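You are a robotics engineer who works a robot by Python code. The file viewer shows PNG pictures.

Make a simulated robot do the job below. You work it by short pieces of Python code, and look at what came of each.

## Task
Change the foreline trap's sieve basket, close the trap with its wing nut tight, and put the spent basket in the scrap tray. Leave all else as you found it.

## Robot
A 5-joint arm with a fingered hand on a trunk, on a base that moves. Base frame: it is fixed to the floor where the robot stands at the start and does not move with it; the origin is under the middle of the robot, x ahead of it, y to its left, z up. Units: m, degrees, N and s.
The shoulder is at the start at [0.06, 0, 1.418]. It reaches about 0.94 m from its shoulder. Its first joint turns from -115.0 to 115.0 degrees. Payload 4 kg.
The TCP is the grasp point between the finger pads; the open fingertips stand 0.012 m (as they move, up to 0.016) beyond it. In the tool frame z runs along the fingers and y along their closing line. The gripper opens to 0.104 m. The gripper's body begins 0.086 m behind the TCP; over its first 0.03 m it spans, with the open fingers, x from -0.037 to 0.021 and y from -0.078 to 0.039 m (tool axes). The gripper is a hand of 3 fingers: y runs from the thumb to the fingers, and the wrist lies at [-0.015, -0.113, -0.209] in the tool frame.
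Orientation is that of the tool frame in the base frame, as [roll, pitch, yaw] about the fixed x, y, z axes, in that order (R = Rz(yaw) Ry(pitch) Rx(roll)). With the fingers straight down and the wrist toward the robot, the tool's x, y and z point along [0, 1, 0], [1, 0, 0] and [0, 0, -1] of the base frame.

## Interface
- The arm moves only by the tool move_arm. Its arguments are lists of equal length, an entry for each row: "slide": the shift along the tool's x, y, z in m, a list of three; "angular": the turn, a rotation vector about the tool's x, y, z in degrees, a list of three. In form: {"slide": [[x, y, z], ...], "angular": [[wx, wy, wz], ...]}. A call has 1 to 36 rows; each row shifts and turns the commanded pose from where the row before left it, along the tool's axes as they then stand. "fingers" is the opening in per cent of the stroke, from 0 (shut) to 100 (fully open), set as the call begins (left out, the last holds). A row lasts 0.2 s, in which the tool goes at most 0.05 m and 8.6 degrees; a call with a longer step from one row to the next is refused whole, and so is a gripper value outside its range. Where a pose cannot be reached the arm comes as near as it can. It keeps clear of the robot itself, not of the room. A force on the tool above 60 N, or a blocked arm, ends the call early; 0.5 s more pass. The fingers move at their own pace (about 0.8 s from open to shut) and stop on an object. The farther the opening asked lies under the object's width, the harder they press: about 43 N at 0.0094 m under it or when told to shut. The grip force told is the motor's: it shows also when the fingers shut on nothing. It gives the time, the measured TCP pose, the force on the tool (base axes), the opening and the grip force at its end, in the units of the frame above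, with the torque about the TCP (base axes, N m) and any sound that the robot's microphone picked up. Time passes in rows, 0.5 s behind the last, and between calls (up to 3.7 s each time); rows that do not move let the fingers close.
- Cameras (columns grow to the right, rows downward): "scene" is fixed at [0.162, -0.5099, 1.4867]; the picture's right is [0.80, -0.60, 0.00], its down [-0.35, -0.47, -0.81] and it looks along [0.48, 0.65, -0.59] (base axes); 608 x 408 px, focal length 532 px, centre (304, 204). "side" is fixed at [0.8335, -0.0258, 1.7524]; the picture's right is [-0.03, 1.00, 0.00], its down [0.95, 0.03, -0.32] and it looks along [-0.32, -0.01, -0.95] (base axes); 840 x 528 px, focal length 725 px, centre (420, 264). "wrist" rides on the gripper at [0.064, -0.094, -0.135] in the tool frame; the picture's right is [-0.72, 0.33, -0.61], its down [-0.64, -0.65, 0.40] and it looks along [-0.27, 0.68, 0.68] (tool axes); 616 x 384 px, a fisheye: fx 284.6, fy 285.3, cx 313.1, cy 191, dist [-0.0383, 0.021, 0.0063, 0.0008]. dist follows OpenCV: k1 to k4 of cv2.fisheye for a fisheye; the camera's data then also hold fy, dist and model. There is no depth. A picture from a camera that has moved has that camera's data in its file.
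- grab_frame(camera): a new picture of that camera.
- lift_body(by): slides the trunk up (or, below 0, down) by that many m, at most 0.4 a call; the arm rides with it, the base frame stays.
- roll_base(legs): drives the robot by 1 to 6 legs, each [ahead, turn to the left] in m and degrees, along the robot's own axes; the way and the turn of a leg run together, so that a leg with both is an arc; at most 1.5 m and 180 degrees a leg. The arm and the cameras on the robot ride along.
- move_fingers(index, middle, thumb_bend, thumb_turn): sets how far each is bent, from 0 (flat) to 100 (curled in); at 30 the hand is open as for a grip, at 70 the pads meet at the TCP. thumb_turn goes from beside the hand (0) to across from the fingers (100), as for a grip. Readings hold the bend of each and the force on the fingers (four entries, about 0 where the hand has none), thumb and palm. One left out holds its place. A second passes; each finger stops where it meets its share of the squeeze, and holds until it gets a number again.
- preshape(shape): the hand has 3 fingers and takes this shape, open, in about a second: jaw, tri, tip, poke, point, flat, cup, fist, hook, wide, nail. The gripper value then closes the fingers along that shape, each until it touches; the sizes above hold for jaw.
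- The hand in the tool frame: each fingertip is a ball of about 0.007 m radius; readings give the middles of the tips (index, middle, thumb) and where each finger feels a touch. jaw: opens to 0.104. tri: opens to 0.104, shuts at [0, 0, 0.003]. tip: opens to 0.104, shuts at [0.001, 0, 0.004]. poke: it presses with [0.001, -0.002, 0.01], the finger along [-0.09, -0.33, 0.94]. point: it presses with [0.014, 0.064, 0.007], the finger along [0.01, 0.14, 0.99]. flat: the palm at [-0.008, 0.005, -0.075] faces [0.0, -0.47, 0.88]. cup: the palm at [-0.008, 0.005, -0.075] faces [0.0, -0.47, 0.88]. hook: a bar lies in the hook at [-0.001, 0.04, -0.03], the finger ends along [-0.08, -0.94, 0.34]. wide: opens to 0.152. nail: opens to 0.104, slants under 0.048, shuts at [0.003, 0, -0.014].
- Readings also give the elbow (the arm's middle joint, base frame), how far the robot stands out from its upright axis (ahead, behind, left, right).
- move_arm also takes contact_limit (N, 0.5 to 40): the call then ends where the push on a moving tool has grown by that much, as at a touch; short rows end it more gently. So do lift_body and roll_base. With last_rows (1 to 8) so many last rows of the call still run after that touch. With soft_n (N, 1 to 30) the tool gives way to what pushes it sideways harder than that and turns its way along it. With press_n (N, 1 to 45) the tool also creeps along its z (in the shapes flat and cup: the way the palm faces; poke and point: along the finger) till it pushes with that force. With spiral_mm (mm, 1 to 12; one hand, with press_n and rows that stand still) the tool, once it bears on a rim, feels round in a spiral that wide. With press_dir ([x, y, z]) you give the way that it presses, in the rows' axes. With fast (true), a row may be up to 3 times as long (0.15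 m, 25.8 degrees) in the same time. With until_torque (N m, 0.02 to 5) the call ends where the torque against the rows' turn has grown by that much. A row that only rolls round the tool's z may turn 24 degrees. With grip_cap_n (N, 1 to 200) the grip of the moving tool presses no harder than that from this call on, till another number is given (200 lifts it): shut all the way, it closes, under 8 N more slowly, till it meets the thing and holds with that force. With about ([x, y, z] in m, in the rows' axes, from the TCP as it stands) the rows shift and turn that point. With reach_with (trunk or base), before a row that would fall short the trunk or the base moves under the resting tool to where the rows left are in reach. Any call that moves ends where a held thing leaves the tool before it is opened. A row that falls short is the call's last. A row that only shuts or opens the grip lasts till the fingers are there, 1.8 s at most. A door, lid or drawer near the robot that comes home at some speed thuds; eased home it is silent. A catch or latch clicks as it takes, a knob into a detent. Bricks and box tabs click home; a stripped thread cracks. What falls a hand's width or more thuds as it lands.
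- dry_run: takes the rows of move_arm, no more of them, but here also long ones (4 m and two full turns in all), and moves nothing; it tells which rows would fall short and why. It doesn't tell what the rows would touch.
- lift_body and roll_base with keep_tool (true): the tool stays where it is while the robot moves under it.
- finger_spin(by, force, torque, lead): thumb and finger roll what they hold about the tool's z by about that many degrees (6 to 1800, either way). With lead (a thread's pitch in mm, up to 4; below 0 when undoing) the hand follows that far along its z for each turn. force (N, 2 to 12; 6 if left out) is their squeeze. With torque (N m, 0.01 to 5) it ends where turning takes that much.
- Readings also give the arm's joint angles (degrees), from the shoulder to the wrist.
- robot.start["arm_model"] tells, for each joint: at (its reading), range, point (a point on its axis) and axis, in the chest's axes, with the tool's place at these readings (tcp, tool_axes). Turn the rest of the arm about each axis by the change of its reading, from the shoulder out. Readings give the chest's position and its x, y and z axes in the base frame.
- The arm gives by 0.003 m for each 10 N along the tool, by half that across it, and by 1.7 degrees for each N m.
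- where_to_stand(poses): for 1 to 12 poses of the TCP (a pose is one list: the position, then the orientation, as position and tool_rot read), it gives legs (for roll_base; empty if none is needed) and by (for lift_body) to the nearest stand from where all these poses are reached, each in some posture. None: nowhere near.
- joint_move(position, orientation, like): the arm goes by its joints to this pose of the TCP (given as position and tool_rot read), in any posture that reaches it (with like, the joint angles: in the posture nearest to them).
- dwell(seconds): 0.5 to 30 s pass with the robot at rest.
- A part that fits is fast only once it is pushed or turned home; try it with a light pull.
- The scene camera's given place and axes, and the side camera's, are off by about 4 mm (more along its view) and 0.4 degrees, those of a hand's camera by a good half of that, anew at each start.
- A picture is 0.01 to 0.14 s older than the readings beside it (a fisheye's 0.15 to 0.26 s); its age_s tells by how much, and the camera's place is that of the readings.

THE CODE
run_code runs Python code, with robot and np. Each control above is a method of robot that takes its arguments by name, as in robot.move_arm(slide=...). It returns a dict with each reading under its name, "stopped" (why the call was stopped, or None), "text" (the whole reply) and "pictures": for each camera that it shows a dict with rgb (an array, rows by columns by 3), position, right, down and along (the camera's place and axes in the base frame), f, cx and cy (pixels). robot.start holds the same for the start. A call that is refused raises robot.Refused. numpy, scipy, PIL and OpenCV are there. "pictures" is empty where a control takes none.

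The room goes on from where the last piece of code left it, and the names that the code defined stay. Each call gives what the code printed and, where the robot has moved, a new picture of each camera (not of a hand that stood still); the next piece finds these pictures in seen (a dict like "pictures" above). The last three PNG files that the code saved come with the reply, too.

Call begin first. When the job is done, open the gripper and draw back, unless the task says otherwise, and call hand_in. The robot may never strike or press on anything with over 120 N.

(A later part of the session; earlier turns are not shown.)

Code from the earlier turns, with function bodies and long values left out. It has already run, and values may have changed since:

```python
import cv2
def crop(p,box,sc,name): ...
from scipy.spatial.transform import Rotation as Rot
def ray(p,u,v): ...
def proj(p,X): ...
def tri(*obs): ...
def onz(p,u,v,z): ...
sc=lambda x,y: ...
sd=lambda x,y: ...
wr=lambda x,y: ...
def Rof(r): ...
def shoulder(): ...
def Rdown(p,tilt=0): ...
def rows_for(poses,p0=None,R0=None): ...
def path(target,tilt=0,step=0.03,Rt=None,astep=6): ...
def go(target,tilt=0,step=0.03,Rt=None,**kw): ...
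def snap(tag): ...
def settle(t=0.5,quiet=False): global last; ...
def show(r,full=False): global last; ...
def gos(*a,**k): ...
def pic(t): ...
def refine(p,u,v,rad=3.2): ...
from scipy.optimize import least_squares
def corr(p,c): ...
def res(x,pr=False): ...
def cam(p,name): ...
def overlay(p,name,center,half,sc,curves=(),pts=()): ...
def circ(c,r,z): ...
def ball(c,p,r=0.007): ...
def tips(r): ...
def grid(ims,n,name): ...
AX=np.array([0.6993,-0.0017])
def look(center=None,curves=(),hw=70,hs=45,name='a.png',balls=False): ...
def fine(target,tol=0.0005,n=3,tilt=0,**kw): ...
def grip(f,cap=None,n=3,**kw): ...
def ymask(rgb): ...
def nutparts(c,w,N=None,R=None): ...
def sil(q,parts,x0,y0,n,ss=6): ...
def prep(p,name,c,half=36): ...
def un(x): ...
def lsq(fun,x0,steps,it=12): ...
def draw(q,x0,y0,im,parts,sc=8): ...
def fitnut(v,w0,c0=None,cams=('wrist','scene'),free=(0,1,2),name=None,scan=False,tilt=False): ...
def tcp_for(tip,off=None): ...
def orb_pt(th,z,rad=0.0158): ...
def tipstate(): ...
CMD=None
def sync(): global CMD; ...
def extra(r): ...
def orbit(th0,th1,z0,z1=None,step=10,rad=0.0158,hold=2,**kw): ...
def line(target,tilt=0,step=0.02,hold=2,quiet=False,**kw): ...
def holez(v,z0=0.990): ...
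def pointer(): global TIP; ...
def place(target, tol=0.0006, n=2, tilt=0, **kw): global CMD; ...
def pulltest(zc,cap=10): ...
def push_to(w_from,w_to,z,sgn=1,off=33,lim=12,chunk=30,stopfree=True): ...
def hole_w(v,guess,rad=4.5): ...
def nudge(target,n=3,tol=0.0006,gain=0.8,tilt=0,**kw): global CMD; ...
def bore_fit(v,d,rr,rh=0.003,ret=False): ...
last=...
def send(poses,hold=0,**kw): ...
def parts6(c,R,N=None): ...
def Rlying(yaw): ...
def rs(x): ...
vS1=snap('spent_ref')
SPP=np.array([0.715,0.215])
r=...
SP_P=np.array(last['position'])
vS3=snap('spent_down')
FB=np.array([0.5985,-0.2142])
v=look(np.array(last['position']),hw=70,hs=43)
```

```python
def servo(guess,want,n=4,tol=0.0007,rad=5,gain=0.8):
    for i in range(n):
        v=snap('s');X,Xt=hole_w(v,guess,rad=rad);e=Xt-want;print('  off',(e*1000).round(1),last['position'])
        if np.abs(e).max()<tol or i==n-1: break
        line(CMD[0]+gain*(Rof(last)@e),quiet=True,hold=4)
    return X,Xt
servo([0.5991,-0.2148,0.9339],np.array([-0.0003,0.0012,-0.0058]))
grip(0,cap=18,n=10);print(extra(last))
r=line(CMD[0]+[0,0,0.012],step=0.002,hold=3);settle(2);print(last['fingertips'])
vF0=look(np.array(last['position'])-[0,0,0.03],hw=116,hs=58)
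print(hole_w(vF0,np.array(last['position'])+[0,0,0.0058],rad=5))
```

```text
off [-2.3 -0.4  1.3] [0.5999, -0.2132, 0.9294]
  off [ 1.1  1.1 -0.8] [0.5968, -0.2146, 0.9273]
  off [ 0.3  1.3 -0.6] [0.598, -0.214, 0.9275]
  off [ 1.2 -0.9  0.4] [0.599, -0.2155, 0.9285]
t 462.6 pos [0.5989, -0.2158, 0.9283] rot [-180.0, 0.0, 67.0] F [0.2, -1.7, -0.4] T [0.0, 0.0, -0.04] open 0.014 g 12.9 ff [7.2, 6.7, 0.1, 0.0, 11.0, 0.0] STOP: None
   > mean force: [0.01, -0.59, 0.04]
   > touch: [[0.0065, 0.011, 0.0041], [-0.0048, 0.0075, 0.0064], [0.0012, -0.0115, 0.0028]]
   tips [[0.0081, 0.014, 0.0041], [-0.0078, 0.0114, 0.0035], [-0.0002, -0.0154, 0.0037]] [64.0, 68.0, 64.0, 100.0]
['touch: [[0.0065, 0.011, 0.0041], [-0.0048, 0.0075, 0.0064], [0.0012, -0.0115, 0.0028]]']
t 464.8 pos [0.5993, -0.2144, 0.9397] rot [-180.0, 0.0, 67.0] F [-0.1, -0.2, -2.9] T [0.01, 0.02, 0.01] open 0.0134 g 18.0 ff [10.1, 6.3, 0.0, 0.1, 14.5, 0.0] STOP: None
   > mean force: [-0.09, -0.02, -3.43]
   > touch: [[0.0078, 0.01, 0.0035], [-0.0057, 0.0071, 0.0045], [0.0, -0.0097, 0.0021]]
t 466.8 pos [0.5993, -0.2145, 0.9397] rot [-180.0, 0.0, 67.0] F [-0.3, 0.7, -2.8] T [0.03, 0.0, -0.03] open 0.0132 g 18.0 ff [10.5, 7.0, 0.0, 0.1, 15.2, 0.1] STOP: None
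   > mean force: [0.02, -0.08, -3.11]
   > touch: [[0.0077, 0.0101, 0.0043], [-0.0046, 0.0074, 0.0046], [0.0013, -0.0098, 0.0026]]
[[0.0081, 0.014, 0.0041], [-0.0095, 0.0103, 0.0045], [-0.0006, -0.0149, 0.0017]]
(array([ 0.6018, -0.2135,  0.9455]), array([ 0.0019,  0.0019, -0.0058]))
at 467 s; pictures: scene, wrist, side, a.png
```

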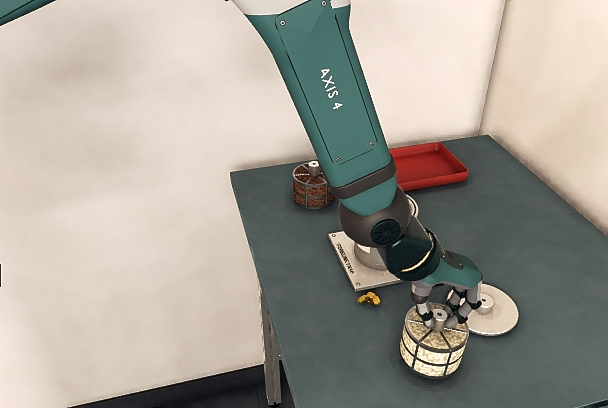

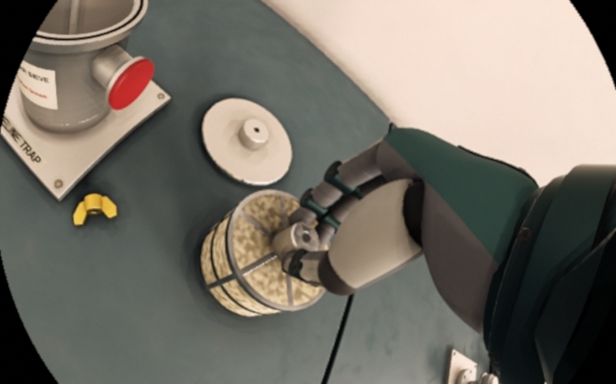

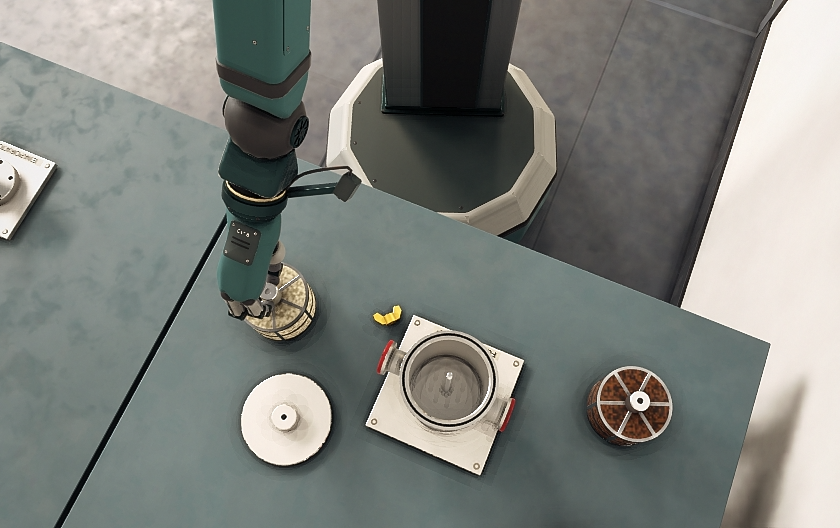

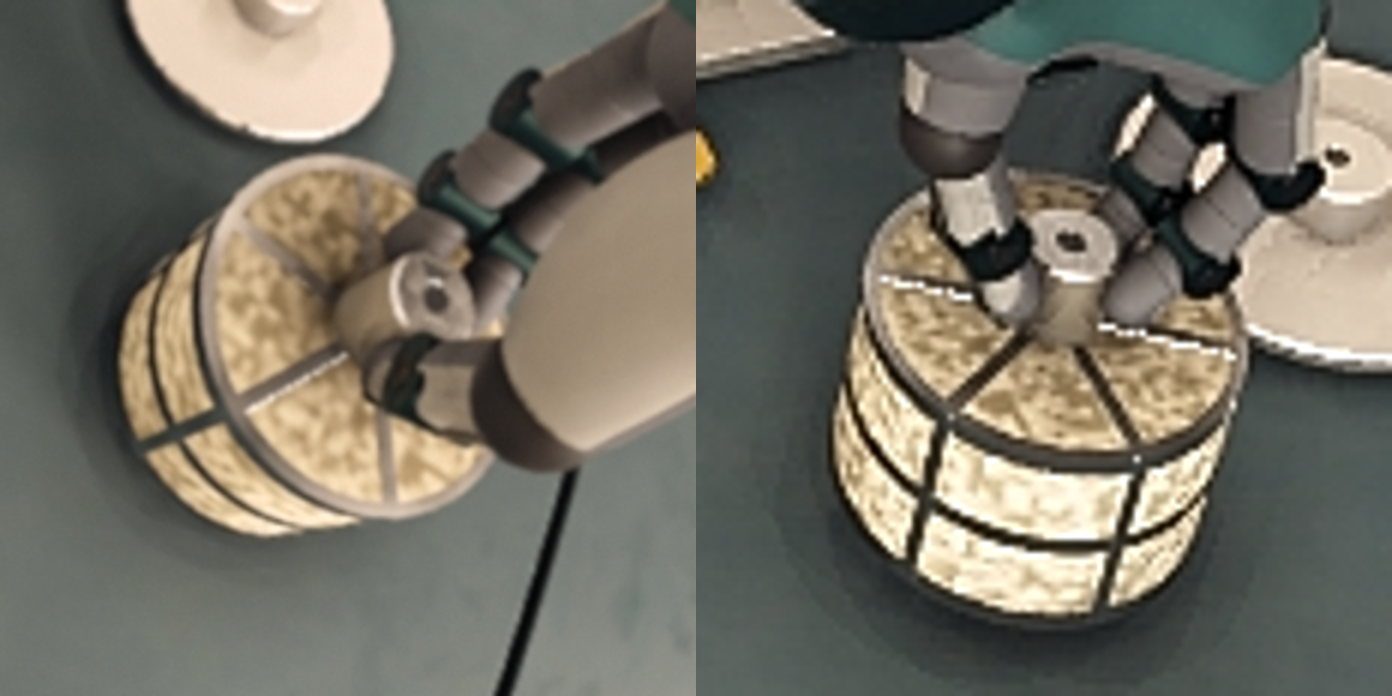

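```python
r=line(CMD[0]+[0,0,-0.016],step=0.001,hold=2,contact_limit=4.5)
grip(27,n=4);settle(quiet=True)
v=snap('s');X,Xt=hole_w(v,[0.600,-0.214,0.9339],rad=5);print(X,Xt)
servo(X,np.array([-0.0008,0.0015,-0.0058]),n=5,gain=0.6,tol=0.0008)
v=look(np.array(last['position']),hw=70,hs=43)
```

```text
!! ["stopped in row 16: the force on the tool changed by as much as was asked; the commanded pose now lies on the row's line, as far along as the tool got"]
t 470.5 pos [0.5976, -0.2135, 0.9285] rot [-180.0, 0.0, 67.0] F [0.2, 0.0, -0.9] T [0.0, -0.07, -0.04] open 0.0111 g 18.3 ff [10.8, 5.3, 0.0, 0.0, 15.0, 0.0] STOP: stopped in row 16: the force on the tool changed by as much as was asked; the commanded pose now lies on the row's line, as far along as the tool got
   > touch: [[0.0073, 0.0104, 0.0035], [-0.0064, 0.007, 0.0039], [0.0008, -0.0106, 0.0026]]
   > stopped in row 16: the force on the tool changed by as much as was asked; the commanded pose now lies on the row's line, as far along as the tool got
t 472.0 pos [0.5988, -0.2139, 0.9279] rot [-180.0, 0.0, 67.0] F [-0.1, 0.3, -0.1] T [0.04, -0.02, 0.03] open 0.0286 g 0.1 ff [0.0, 0.0, 0.0, 0.0, 0.1, 0.0] STOP: None
   > mean force: [-0.26, -0.04, -0.29]
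   tips [[0.0088, 0.0207, 0.0036], [-0.0083, 0.0207, 0.0044], [0.0005, -0.0223, 0.0031]] [58.0, 59.0, 58.0, 100.0]
[ 0.5995 -0.214   0.9339] [ 0.0003  0.0007 -0.006 ]
  off [ 1.1 -0.8 -0.2] [0.5988, -0.214, 0.9279]
  off [ 1.1 -0.8 -0.2] [0.5988, -0.214, 0.9279]
  off [ 0.9 -1.1 -0.6] [0.6, -0.2136, 0.9275]
  off [-0.5 -1.5  0.3] [0.5983, -0.2128, 0.9284]
  off [-0.7 -0.9  0.7] [0.5979, -0.2124, 0.9288]
at 477 s; pictures: scene, wrist, side, a.png
```

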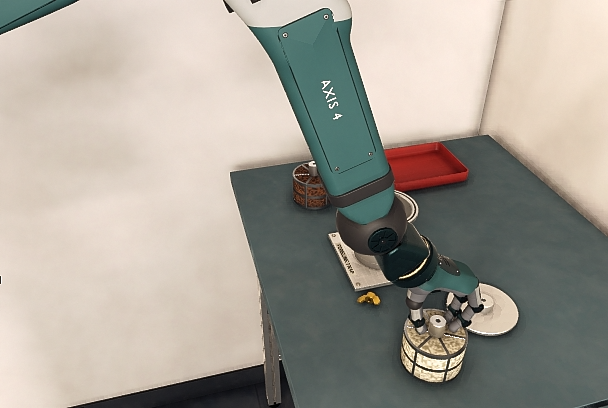

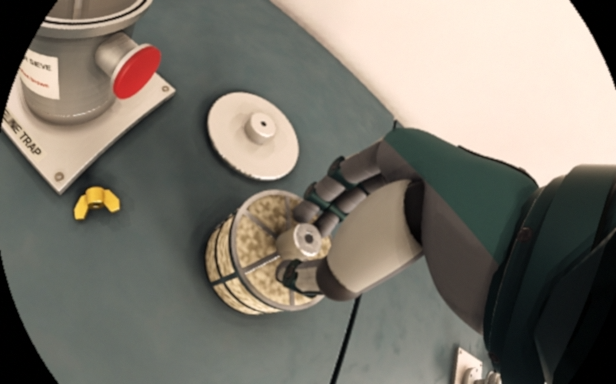

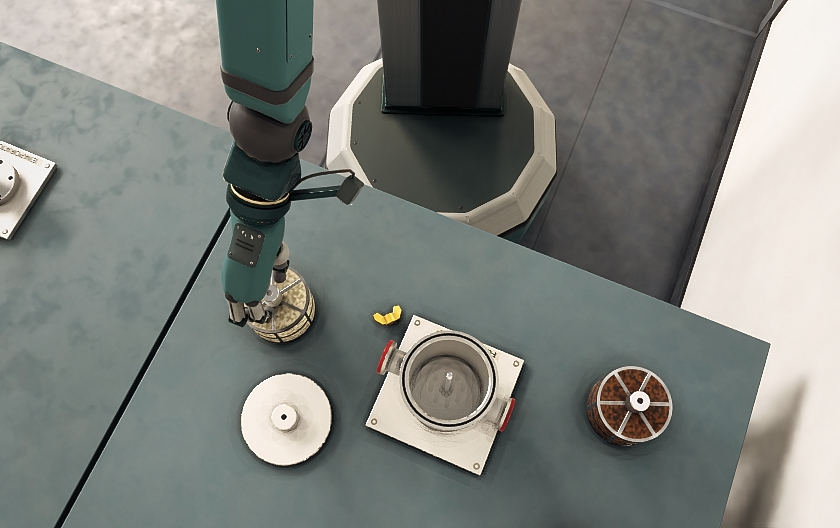

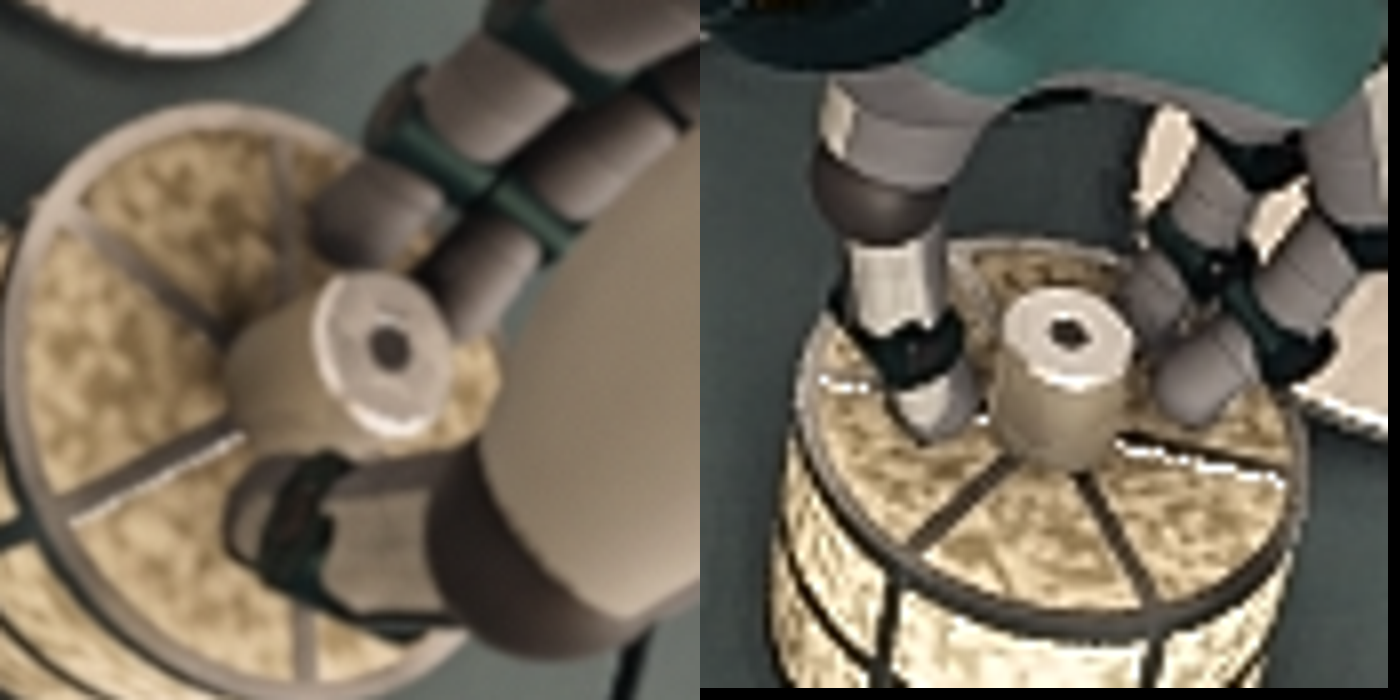

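```python
grip(0,cap=18,n=12);print(extra(last))
r=line(CMD[0]+[0,0,0.015],step=0.002,hold=3);settle(2);print(last['fingertips'])
vF0=snap('fresh')
print(hole_w(vF0,np.array(last['position'])+[0,0,0.0058],rad=5))
def bcurves(r,off=(-0.0003,0.0015,-0.0058),tl=(0,0)):
    R=Rof(r);p=np.array(r['position']);Q=Rot.from_rotvec([np.radians(tl[0]),np.radians(tl[1]),0]).as_matrix()
    return [p+(np.array(off)+circ((0,0),rr,zz)@Q.T)@R.T for rr,zz in ((0.011,0),(0.042,0.024),(0.042,0.0835))]
ims=[]
for v in (vS1,vS3,vF0):
    ims.append(overlay(v['wrist'],'wrist',np.array([265.,255.]),72,7,bcurves(v['r'])))
ims.append(overlay(vF0['scene'],'scene',np.array(last['position'])-[0,0,0.04],50,10,bcurves(vF0['r'])))
grid(ims,2,'a.png')
```

```text
t 480.3 pos [0.5979, -0.2123, 0.9286] rot [180.0, 0.0, 67.2] F [-0.8, -0.3, 1.2] T [-0.01, 0.0, 0.05] open 0.0152 g 17.5 ff [9.1, 6.7, 0.0, 0.0, 14.3, 0.0] STOP: None
   > mean force: [0.23, -0.36, 0.13]
   > touch: [[0.0053, 0.01, 0.0044], [-0.0056, 0.0086, 0.006], [0.0012, -0.0099, 0.0022]]
   tips [[0.009, 0.0141, 0.0038], [-0.0092, 0.0133, 0.0027], [0.0001, -0.0148, 0.0018]] [64.0, 66.0, 63.0, 100.0]
['touch: [[0.0053, 0.01, 0.0044], [-0.0056, 0.0086, 0.006], [0.0012, -0.0099, 0.0022]]']
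t 482.6 pos [0.5977, -0.2134, 0.9435] rot [-180.0, 0.1, 67.1] F [0.5, 0.4, -2.9] T [-0.01, 0.02, 0.01] open 0.015 g 17.9 ff [9.0, 7.1, 0.0, 0.0, 13.8, 0.0] STOP: None
   > mean force: [-0.25, -0.03, -2.92]
   > touch: [[0.0055, 0.0109, 0.004], [-0.0058, 0.0089, 0.0033], [0.0011, -0.0103, 0.001]]
t 484.6 pos [0.5977, -0.2134, 0.9434] rot [-180.0, 0.1, 67.1] F [0.2, 0.1, -3.0] T [0.03, 0.03, 0.0] open 0.0147 g 18.2 ff [9.7, 6.7, 0.0, 0.0, 14.2, 0.0] STOP: None
   > mean force: [-0.07, -0.11, -3.32]
   > touch: [[0.006, 0.0097, 0.0038], [-0.0059, 0.0095, 0.0038], [0.0007, -0.0098, 0.0021]]
[[0.009, 0.0141, 0.0038], [-0.0092, 0.0133, 0.0027], [0.001, -0.0155, 0.0014]]
(array([ 0.5965, -0.2129,  0.9492]), array([-0.    , -0.0013, -0.0058]))
at 485 s; pictures: scene, wrist, side
```

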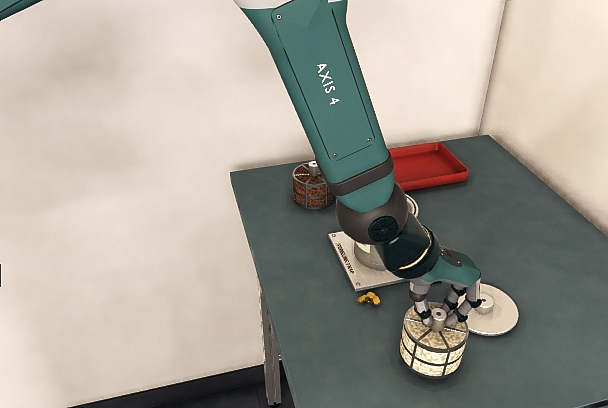

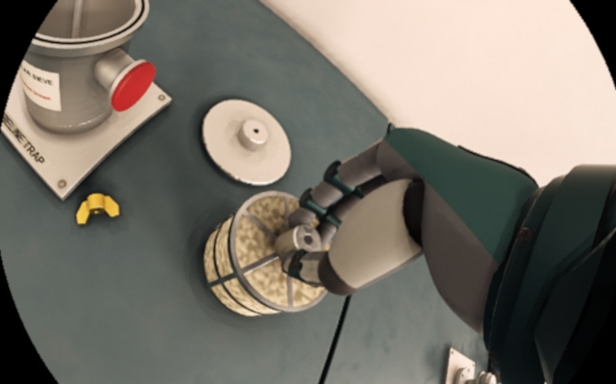

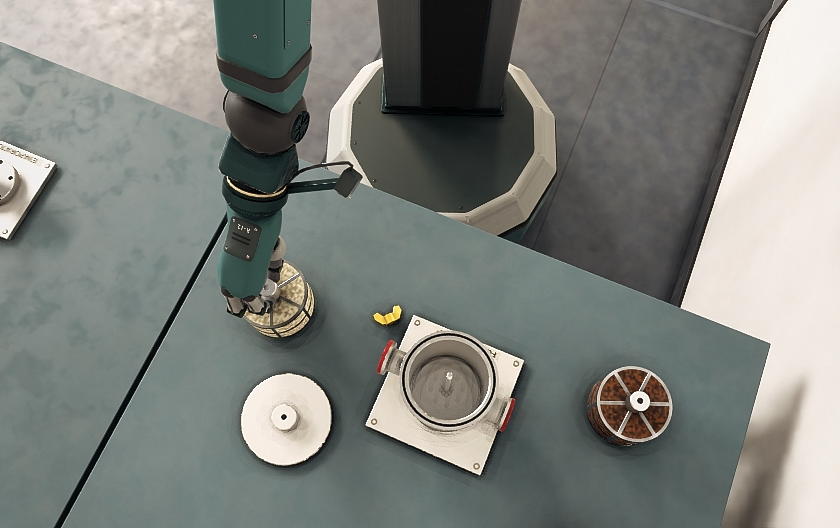

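```python
ims=[]
for v in (vS1,vS3,vF0):
    ims.append(overlay(v['wrist'],'wrist',np.array([265.,255.]),72,5,bcurves(v['r'])))
ims.append(overlay(vF0['scene'],'scene',np.array(last['position'])-[0,0,0.04],45,8,bcurves(vF0['r'])))
grid(ims,2,'a.png')
```

```text
at 485 s; pictures: a.png
```

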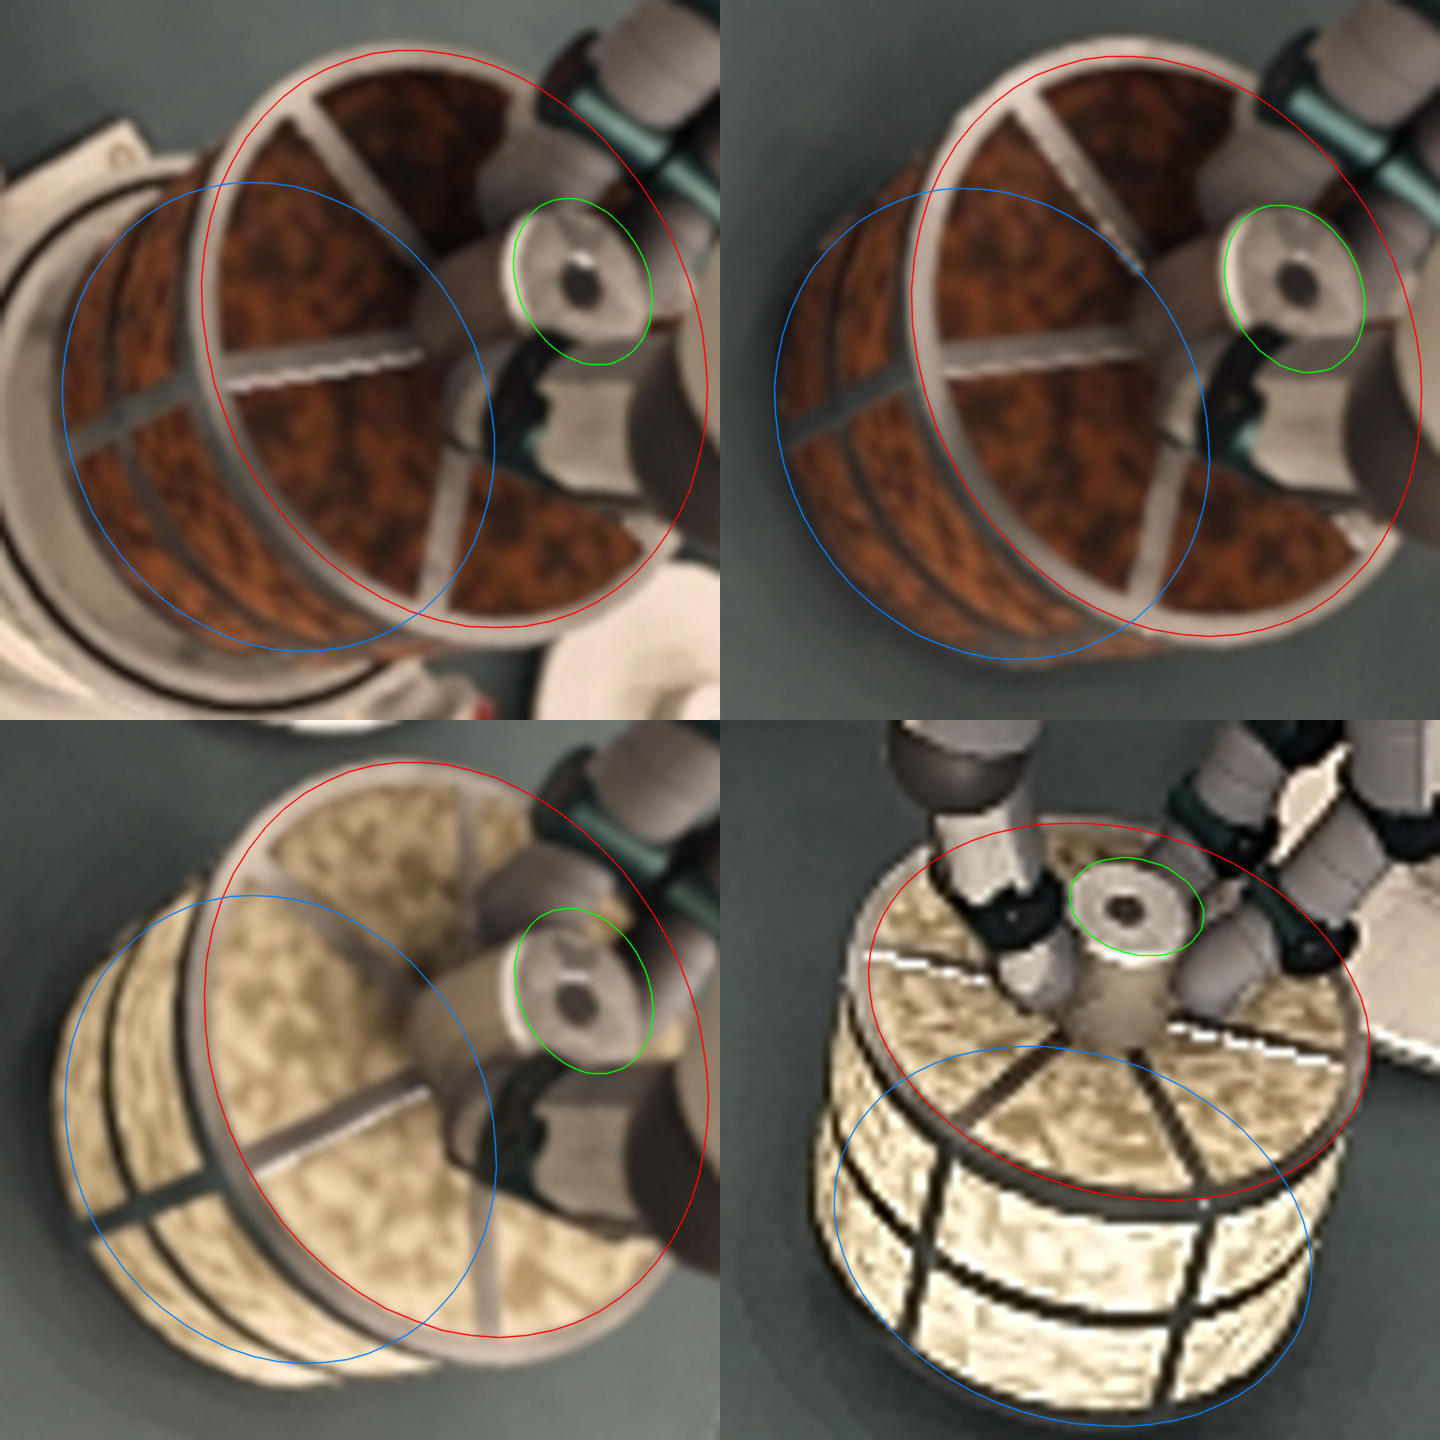

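```python
line([*CMD[0][:2],1.085],step=0.012,hold=1,quiet=True);print(last['fingertips'],last['opening'])
line([0.701,-0.001,1.085],step=0.012,hold=3);print(last['fingertips'])
line([0.701,-0.001,1.072],step=0.004,hold=4);settle(quiet=True)
from scipy.ndimage import map_coordinates
def edge_off(rgb,uv,nrm,R=3.0,pol=None):
    f=cv2.GaussianBlur(rgb.astype(np.float32),(0,0),0.6);ts=np.arange(-R-0.5,R+0.51,0.25)
    P_=uv[:,None,:]+ts[None,:,None]*nrm[:,None,:]
    val=np.stack([map_coordinates(f[...,c],[P_[...,1],P_[...,0]],order=1,mode='nearest') for c in range(3)],-1)
    d=val[:,4:]-val[:,:-4];g=np.linalg.norm(d,axis=-1)
    if pol is not None: g=np.clip(pol*d.mean(-1),0,None)
    tt=ts[2:-2];k=g.argmax(1);return tt[k],g.max(1)
def curve_fit_edges(items,x0,steps,R=(4,3,2,1.5),prior=None):
    # items: list of (cam,rgb,fn(x)->Nx3,pol)
    x=np.array(x0,float)
    for Rr in R:
        tg=[]
        for q,rgb,fn,pol in items:
            uv=proj(q,fn(x));t=np.gradient(uv,axis=0);n=np.stack([t[:,1],-t[:,0]],1);n/=np.linalg.norm(n,axis=1)[:,None]
            o,g=edge_off(rgb,uv,n,Rr,pol);tg.append((uv+o[:,None]*n,n,(g>8)*1.0))
        def rs(z):
            r=np.concatenate([w*((proj(q,fn(z*steps))-t)*n).sum(1) for (q,rgb,fn,pol),(t,n,w) in zip(items,tg)])
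            return r if prior is None else np.r_[r,prior(z*steps)]
        f=least_squares(rs,x/steps,loss='cauchy',f_scale=0.4);x=f.x*steps
    return x,np.sqrt(np.median(f.fun**2)),tg
def arc(c,r,z,a0,a1,n=25):
    a=np.radians(np.linspace(a0,a1,n));return np.stack([c[0]+r*np.cos(a),c[1]+r*np.sin(a),np.full(n,z)],1)
vF1=snap('fresh_over')
def wcurves(c,zt,r=0.043): return [circ(c,0.011,zt),circ(c,r,zt-0.024),circ(c,r,zt-0.0835),circ(AX,0.0505,0.958),circ(AX,0.002,0.986)]
ims=[]
for v in (vS1,vF1):
    cur=wcurves(AX,v['r']['position'][2]+0.0058)
    ims+=[overlay(v['wrist'],'wrist',np.array([250.,265.]),90,4,cur),overlay(v['scene'],'scene',[*AX,1.01],60,6,cur)]
grid(ims,2,'a.png')
```

```text
[[0.0074, 0.0147, 0.0037], [-0.0073, 0.0116, 0.0042], [-0.0003, -0.0166, 0.0013]] 0.0143
t 492.2 pos [0.7041, -0.0023, 1.086] rot [-179.9, -0.1, 88.3] F [0.1, 0.4, -3.5] T [-0.01, -0.03, -0.03] open 0.015 g 18.1 ff [11.9, 6.7, 0.0, 0.0, 14.8, 0.0] STOP: None
   > mean force: [0.0, 0.05, -3.51]
   > touch: [[0.0055, 0.0112, 0.0037], [-0.0053, 0.0093, 0.0062], [0.0025, -0.0101, 0.0033]]
[[0.0076, 0.0139, 0.0042], [-0.0088, 0.0121, 0.0028], [0.0011, -0.0151, 0.0036]]
t 493.9 pos [0.7044, -0.0026, 1.0744] rot [-179.9, -0.1, 88.3] F [0.2, 0.7, -4.0] T [-0.02, 0.01, 0.0] open 0.0143 g 18.3 ff [11.2, 6.6, 0.1, 0.1, 14.2, 0.0] STOP: None
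   > mean force: [-0.09, 0.12, -3.19]
   > touch: [[0.0068, 0.01, 0.0036], [-0.0049, 0.0088, 0.0042], [0.0006, -0.0097, 0.0039]]
at 494 s; pictures: scene, wrist, side, a.png
```

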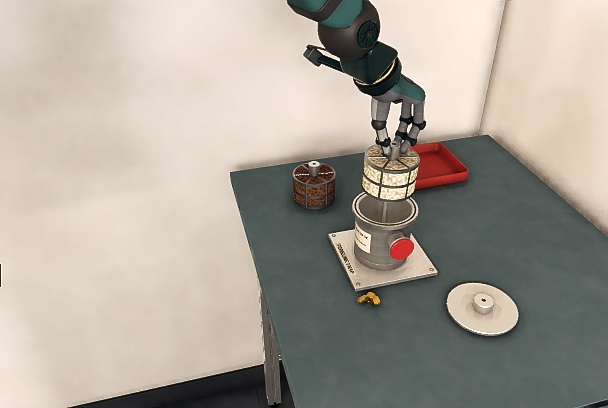

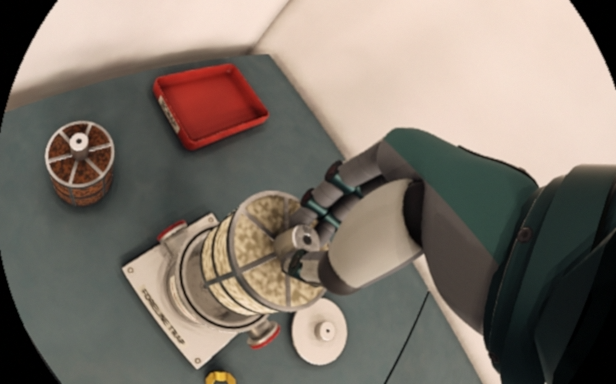

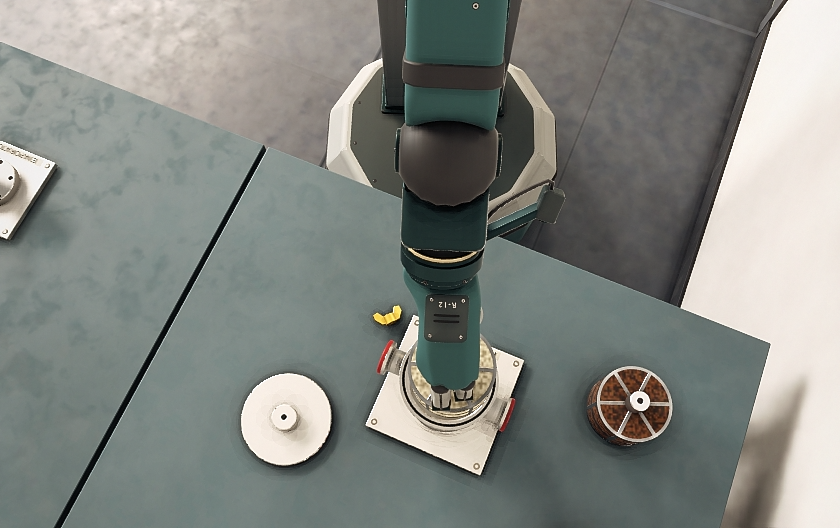

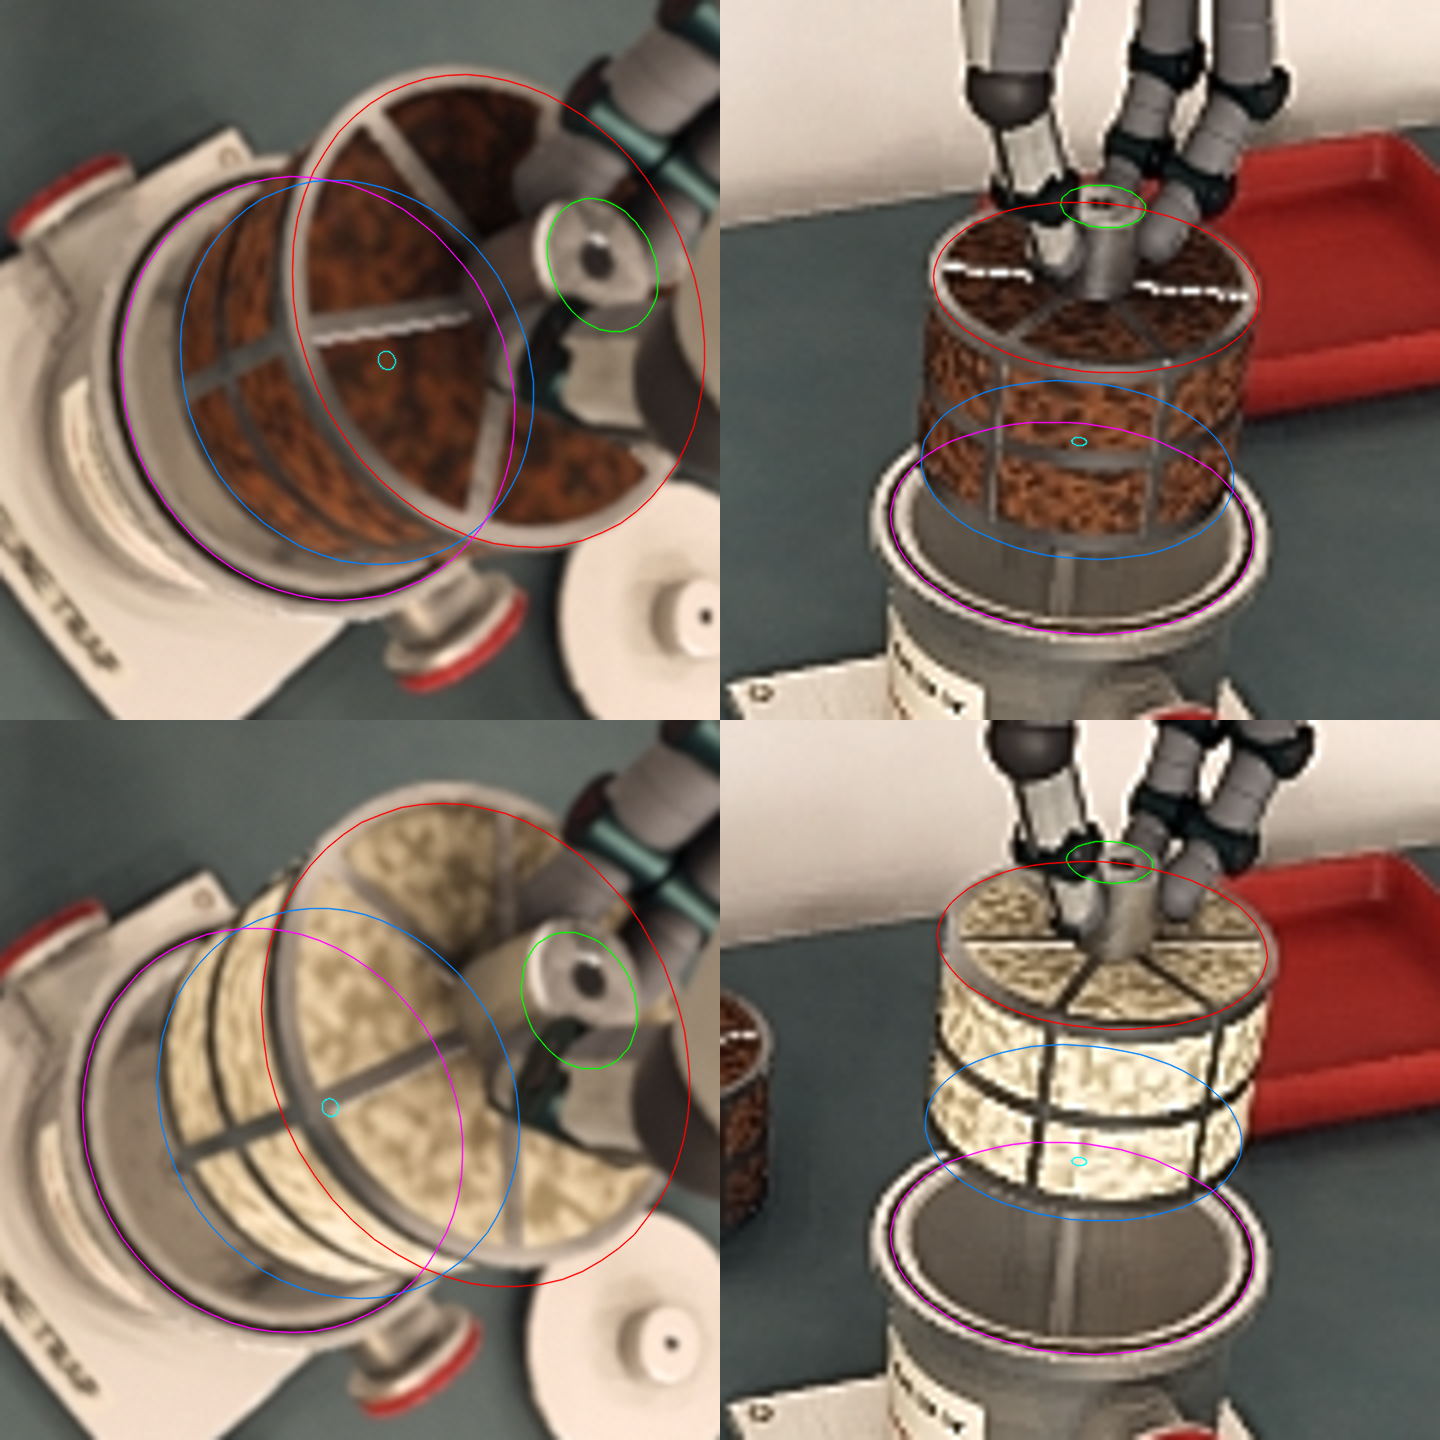

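```python
nudge([0.7004,-0.0010,1.070],n=4,gain=0.7);settle(quiet=True)
vF1=snap('fresh_over');print(last['position'])
ims=[]
for v in (vS1,vF1):
    cur=wcurves(AX,v['r']['position'][2]+0.0065)
    ims+=[overlay(v['wrist'],'wrist',np.array([250.,260.]),72,5,cur),overlay(v['scene'],'scene',[*AX,v['r']['position'][2]-0.05],45,8,cur)]
grid(ims,2,'a.png')
```

```text
nudged [0.6995, -0.0018, 1.0696] cmd-meas [-1.72  3.11 -1.17]
[0.6997, -0.0005, 1.0694]
at 499 s; pictures: scene, wrist, side, a.png
```

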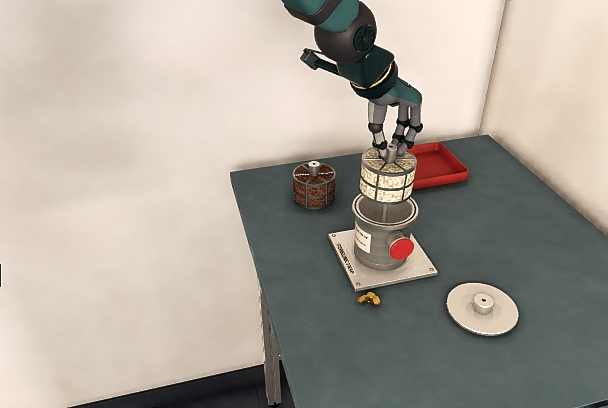

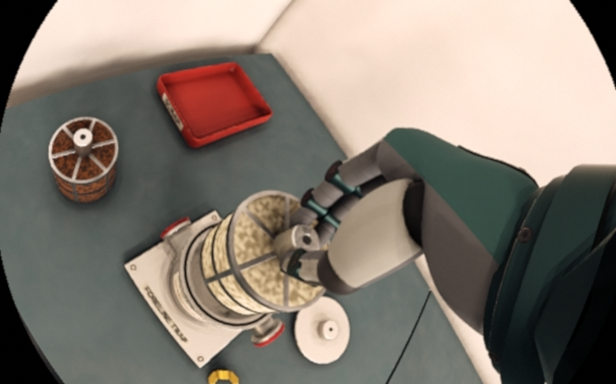

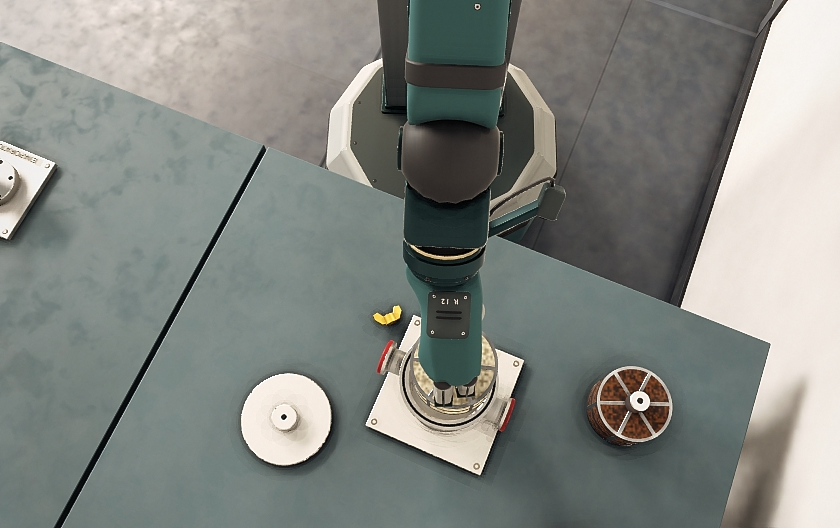

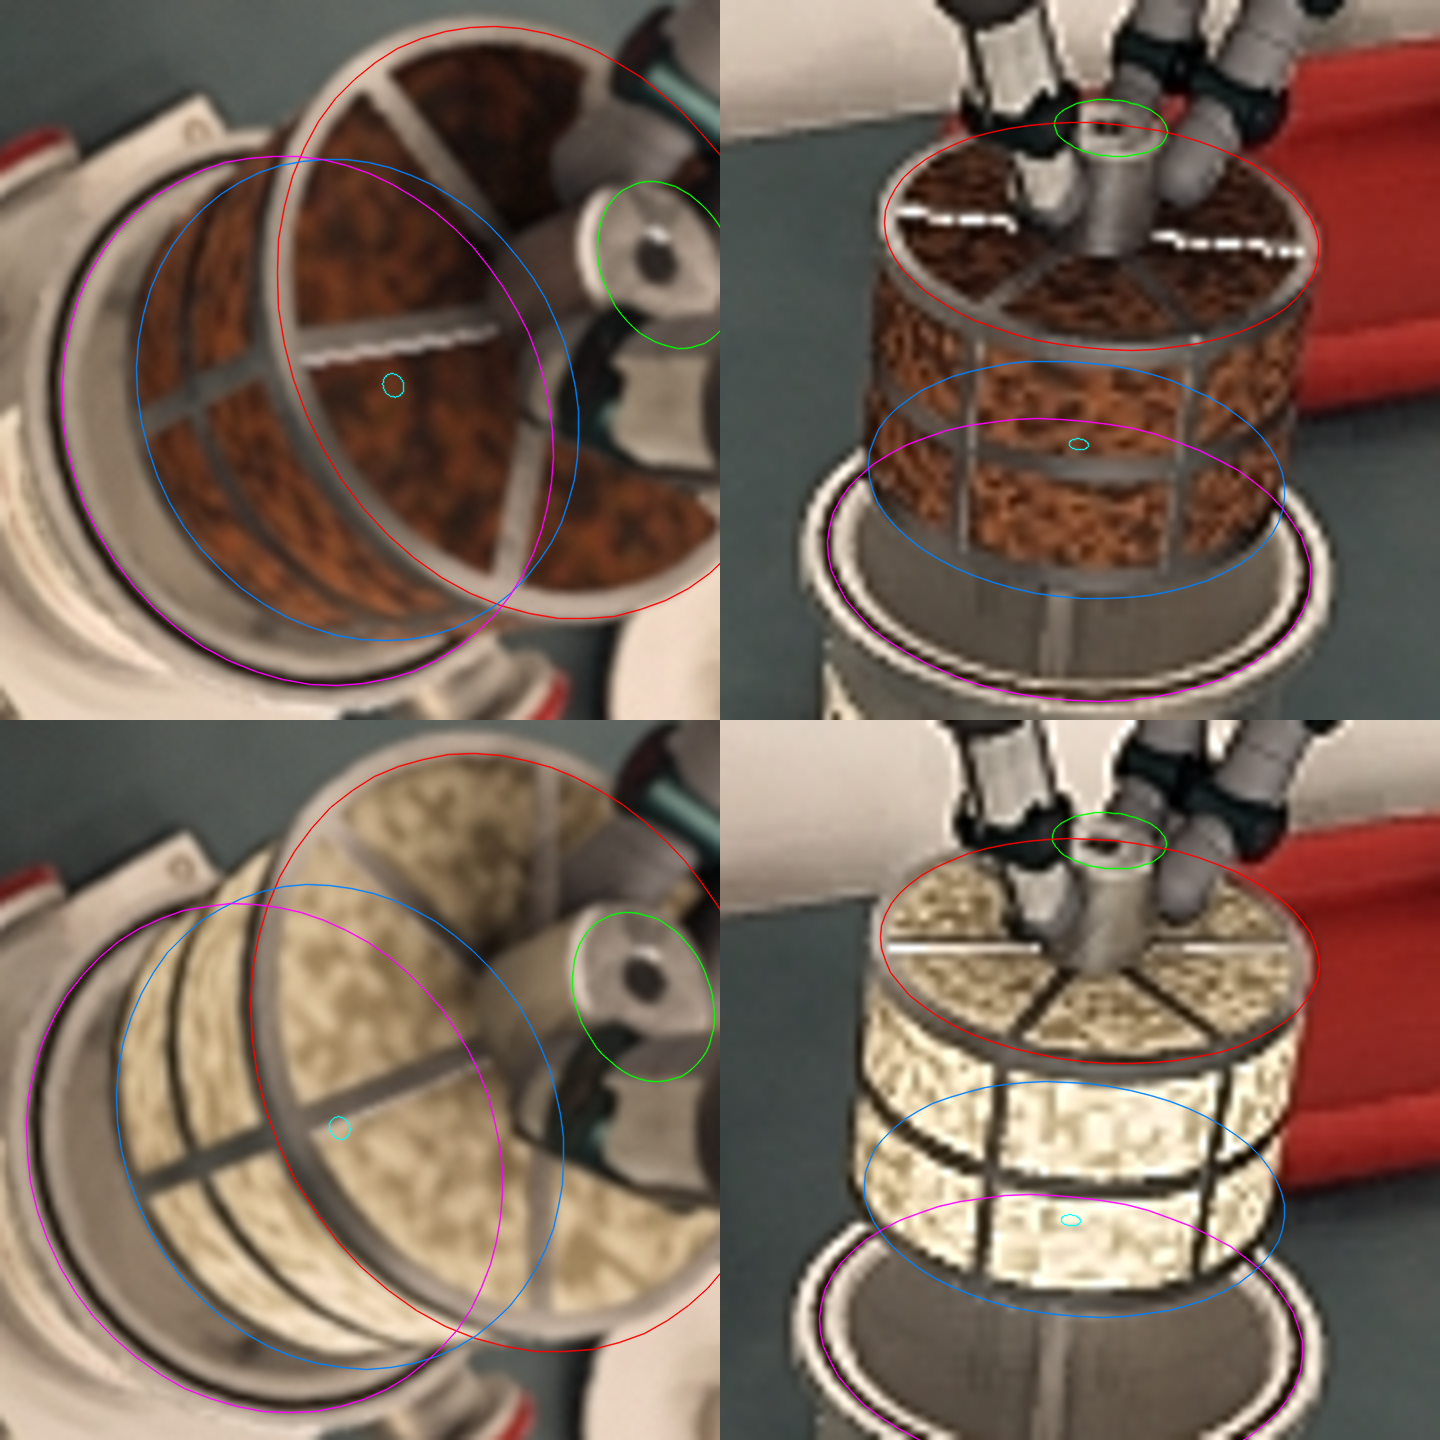

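```python
line(CMD[0]+[0.0006,-0.0013,0],hold=4)
r=line(CMD[0]+[0,0,-0.018],step=0.001,hold=3,contact_limit=3.5);print(last['fingertips'])
v=look([*AX,1.0],hw=116,hs=58)
```

```text
t 499.9 pos [0.6988, -0.0015, 1.0696] rot [-179.9, -0.1, 88.5] F [0.5, 0.2, -3.5] T [-0.01, -0.02, 0.0] open 0.0142 g 18.5 ff [11.3, 6.6, 0.0, 0.0, 14.4, 0.0] STOP: None
   > mean force: [-0.08, -0.18, -3.53]
   > touch: [[0.0069, 0.0093, 0.0037], [-0.0047, 0.009, 0.0037], [0.0011, -0.0103, 0.0033]]
   !! ["stopped in row 10: the force on the tool changed by as much as was asked; the commanded pose now lies on the row's line, as far along as the tool got"]
t 502.4 pos [0.6989, -0.001, 1.0627] rot [-179.9, -0.1, 88.5] F [0.2, 0.8, -2.5] T [0.01, 0.0, 0.01] open 0.0143 g 18.0 ff [11.7, 6.6, 0.0, 0.1, 14.8, 0.1] STOP: stopped in row 10: the force on the tool changed by as much as was asked; the commanded pose now lies on the row's line, as far along as the tool got
   > touch: [[0.0073, 0.0095, 0.0034], [-0.005, 0.009, 0.004], [0.0004, -0.0103, 0.0022]]
   > stopped in row 10: the force on the tool changed by as much as was asked; the commanded pose now lies on the row's line, as far along as the tool got
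[[0.0076, 0.0139, 0.0042], [-0.0087, 0.0119, 0.0032], [-0.0005, -0.0147, 0.002]]
at 502 s; pictures: scene, wrist, side, a.png
```

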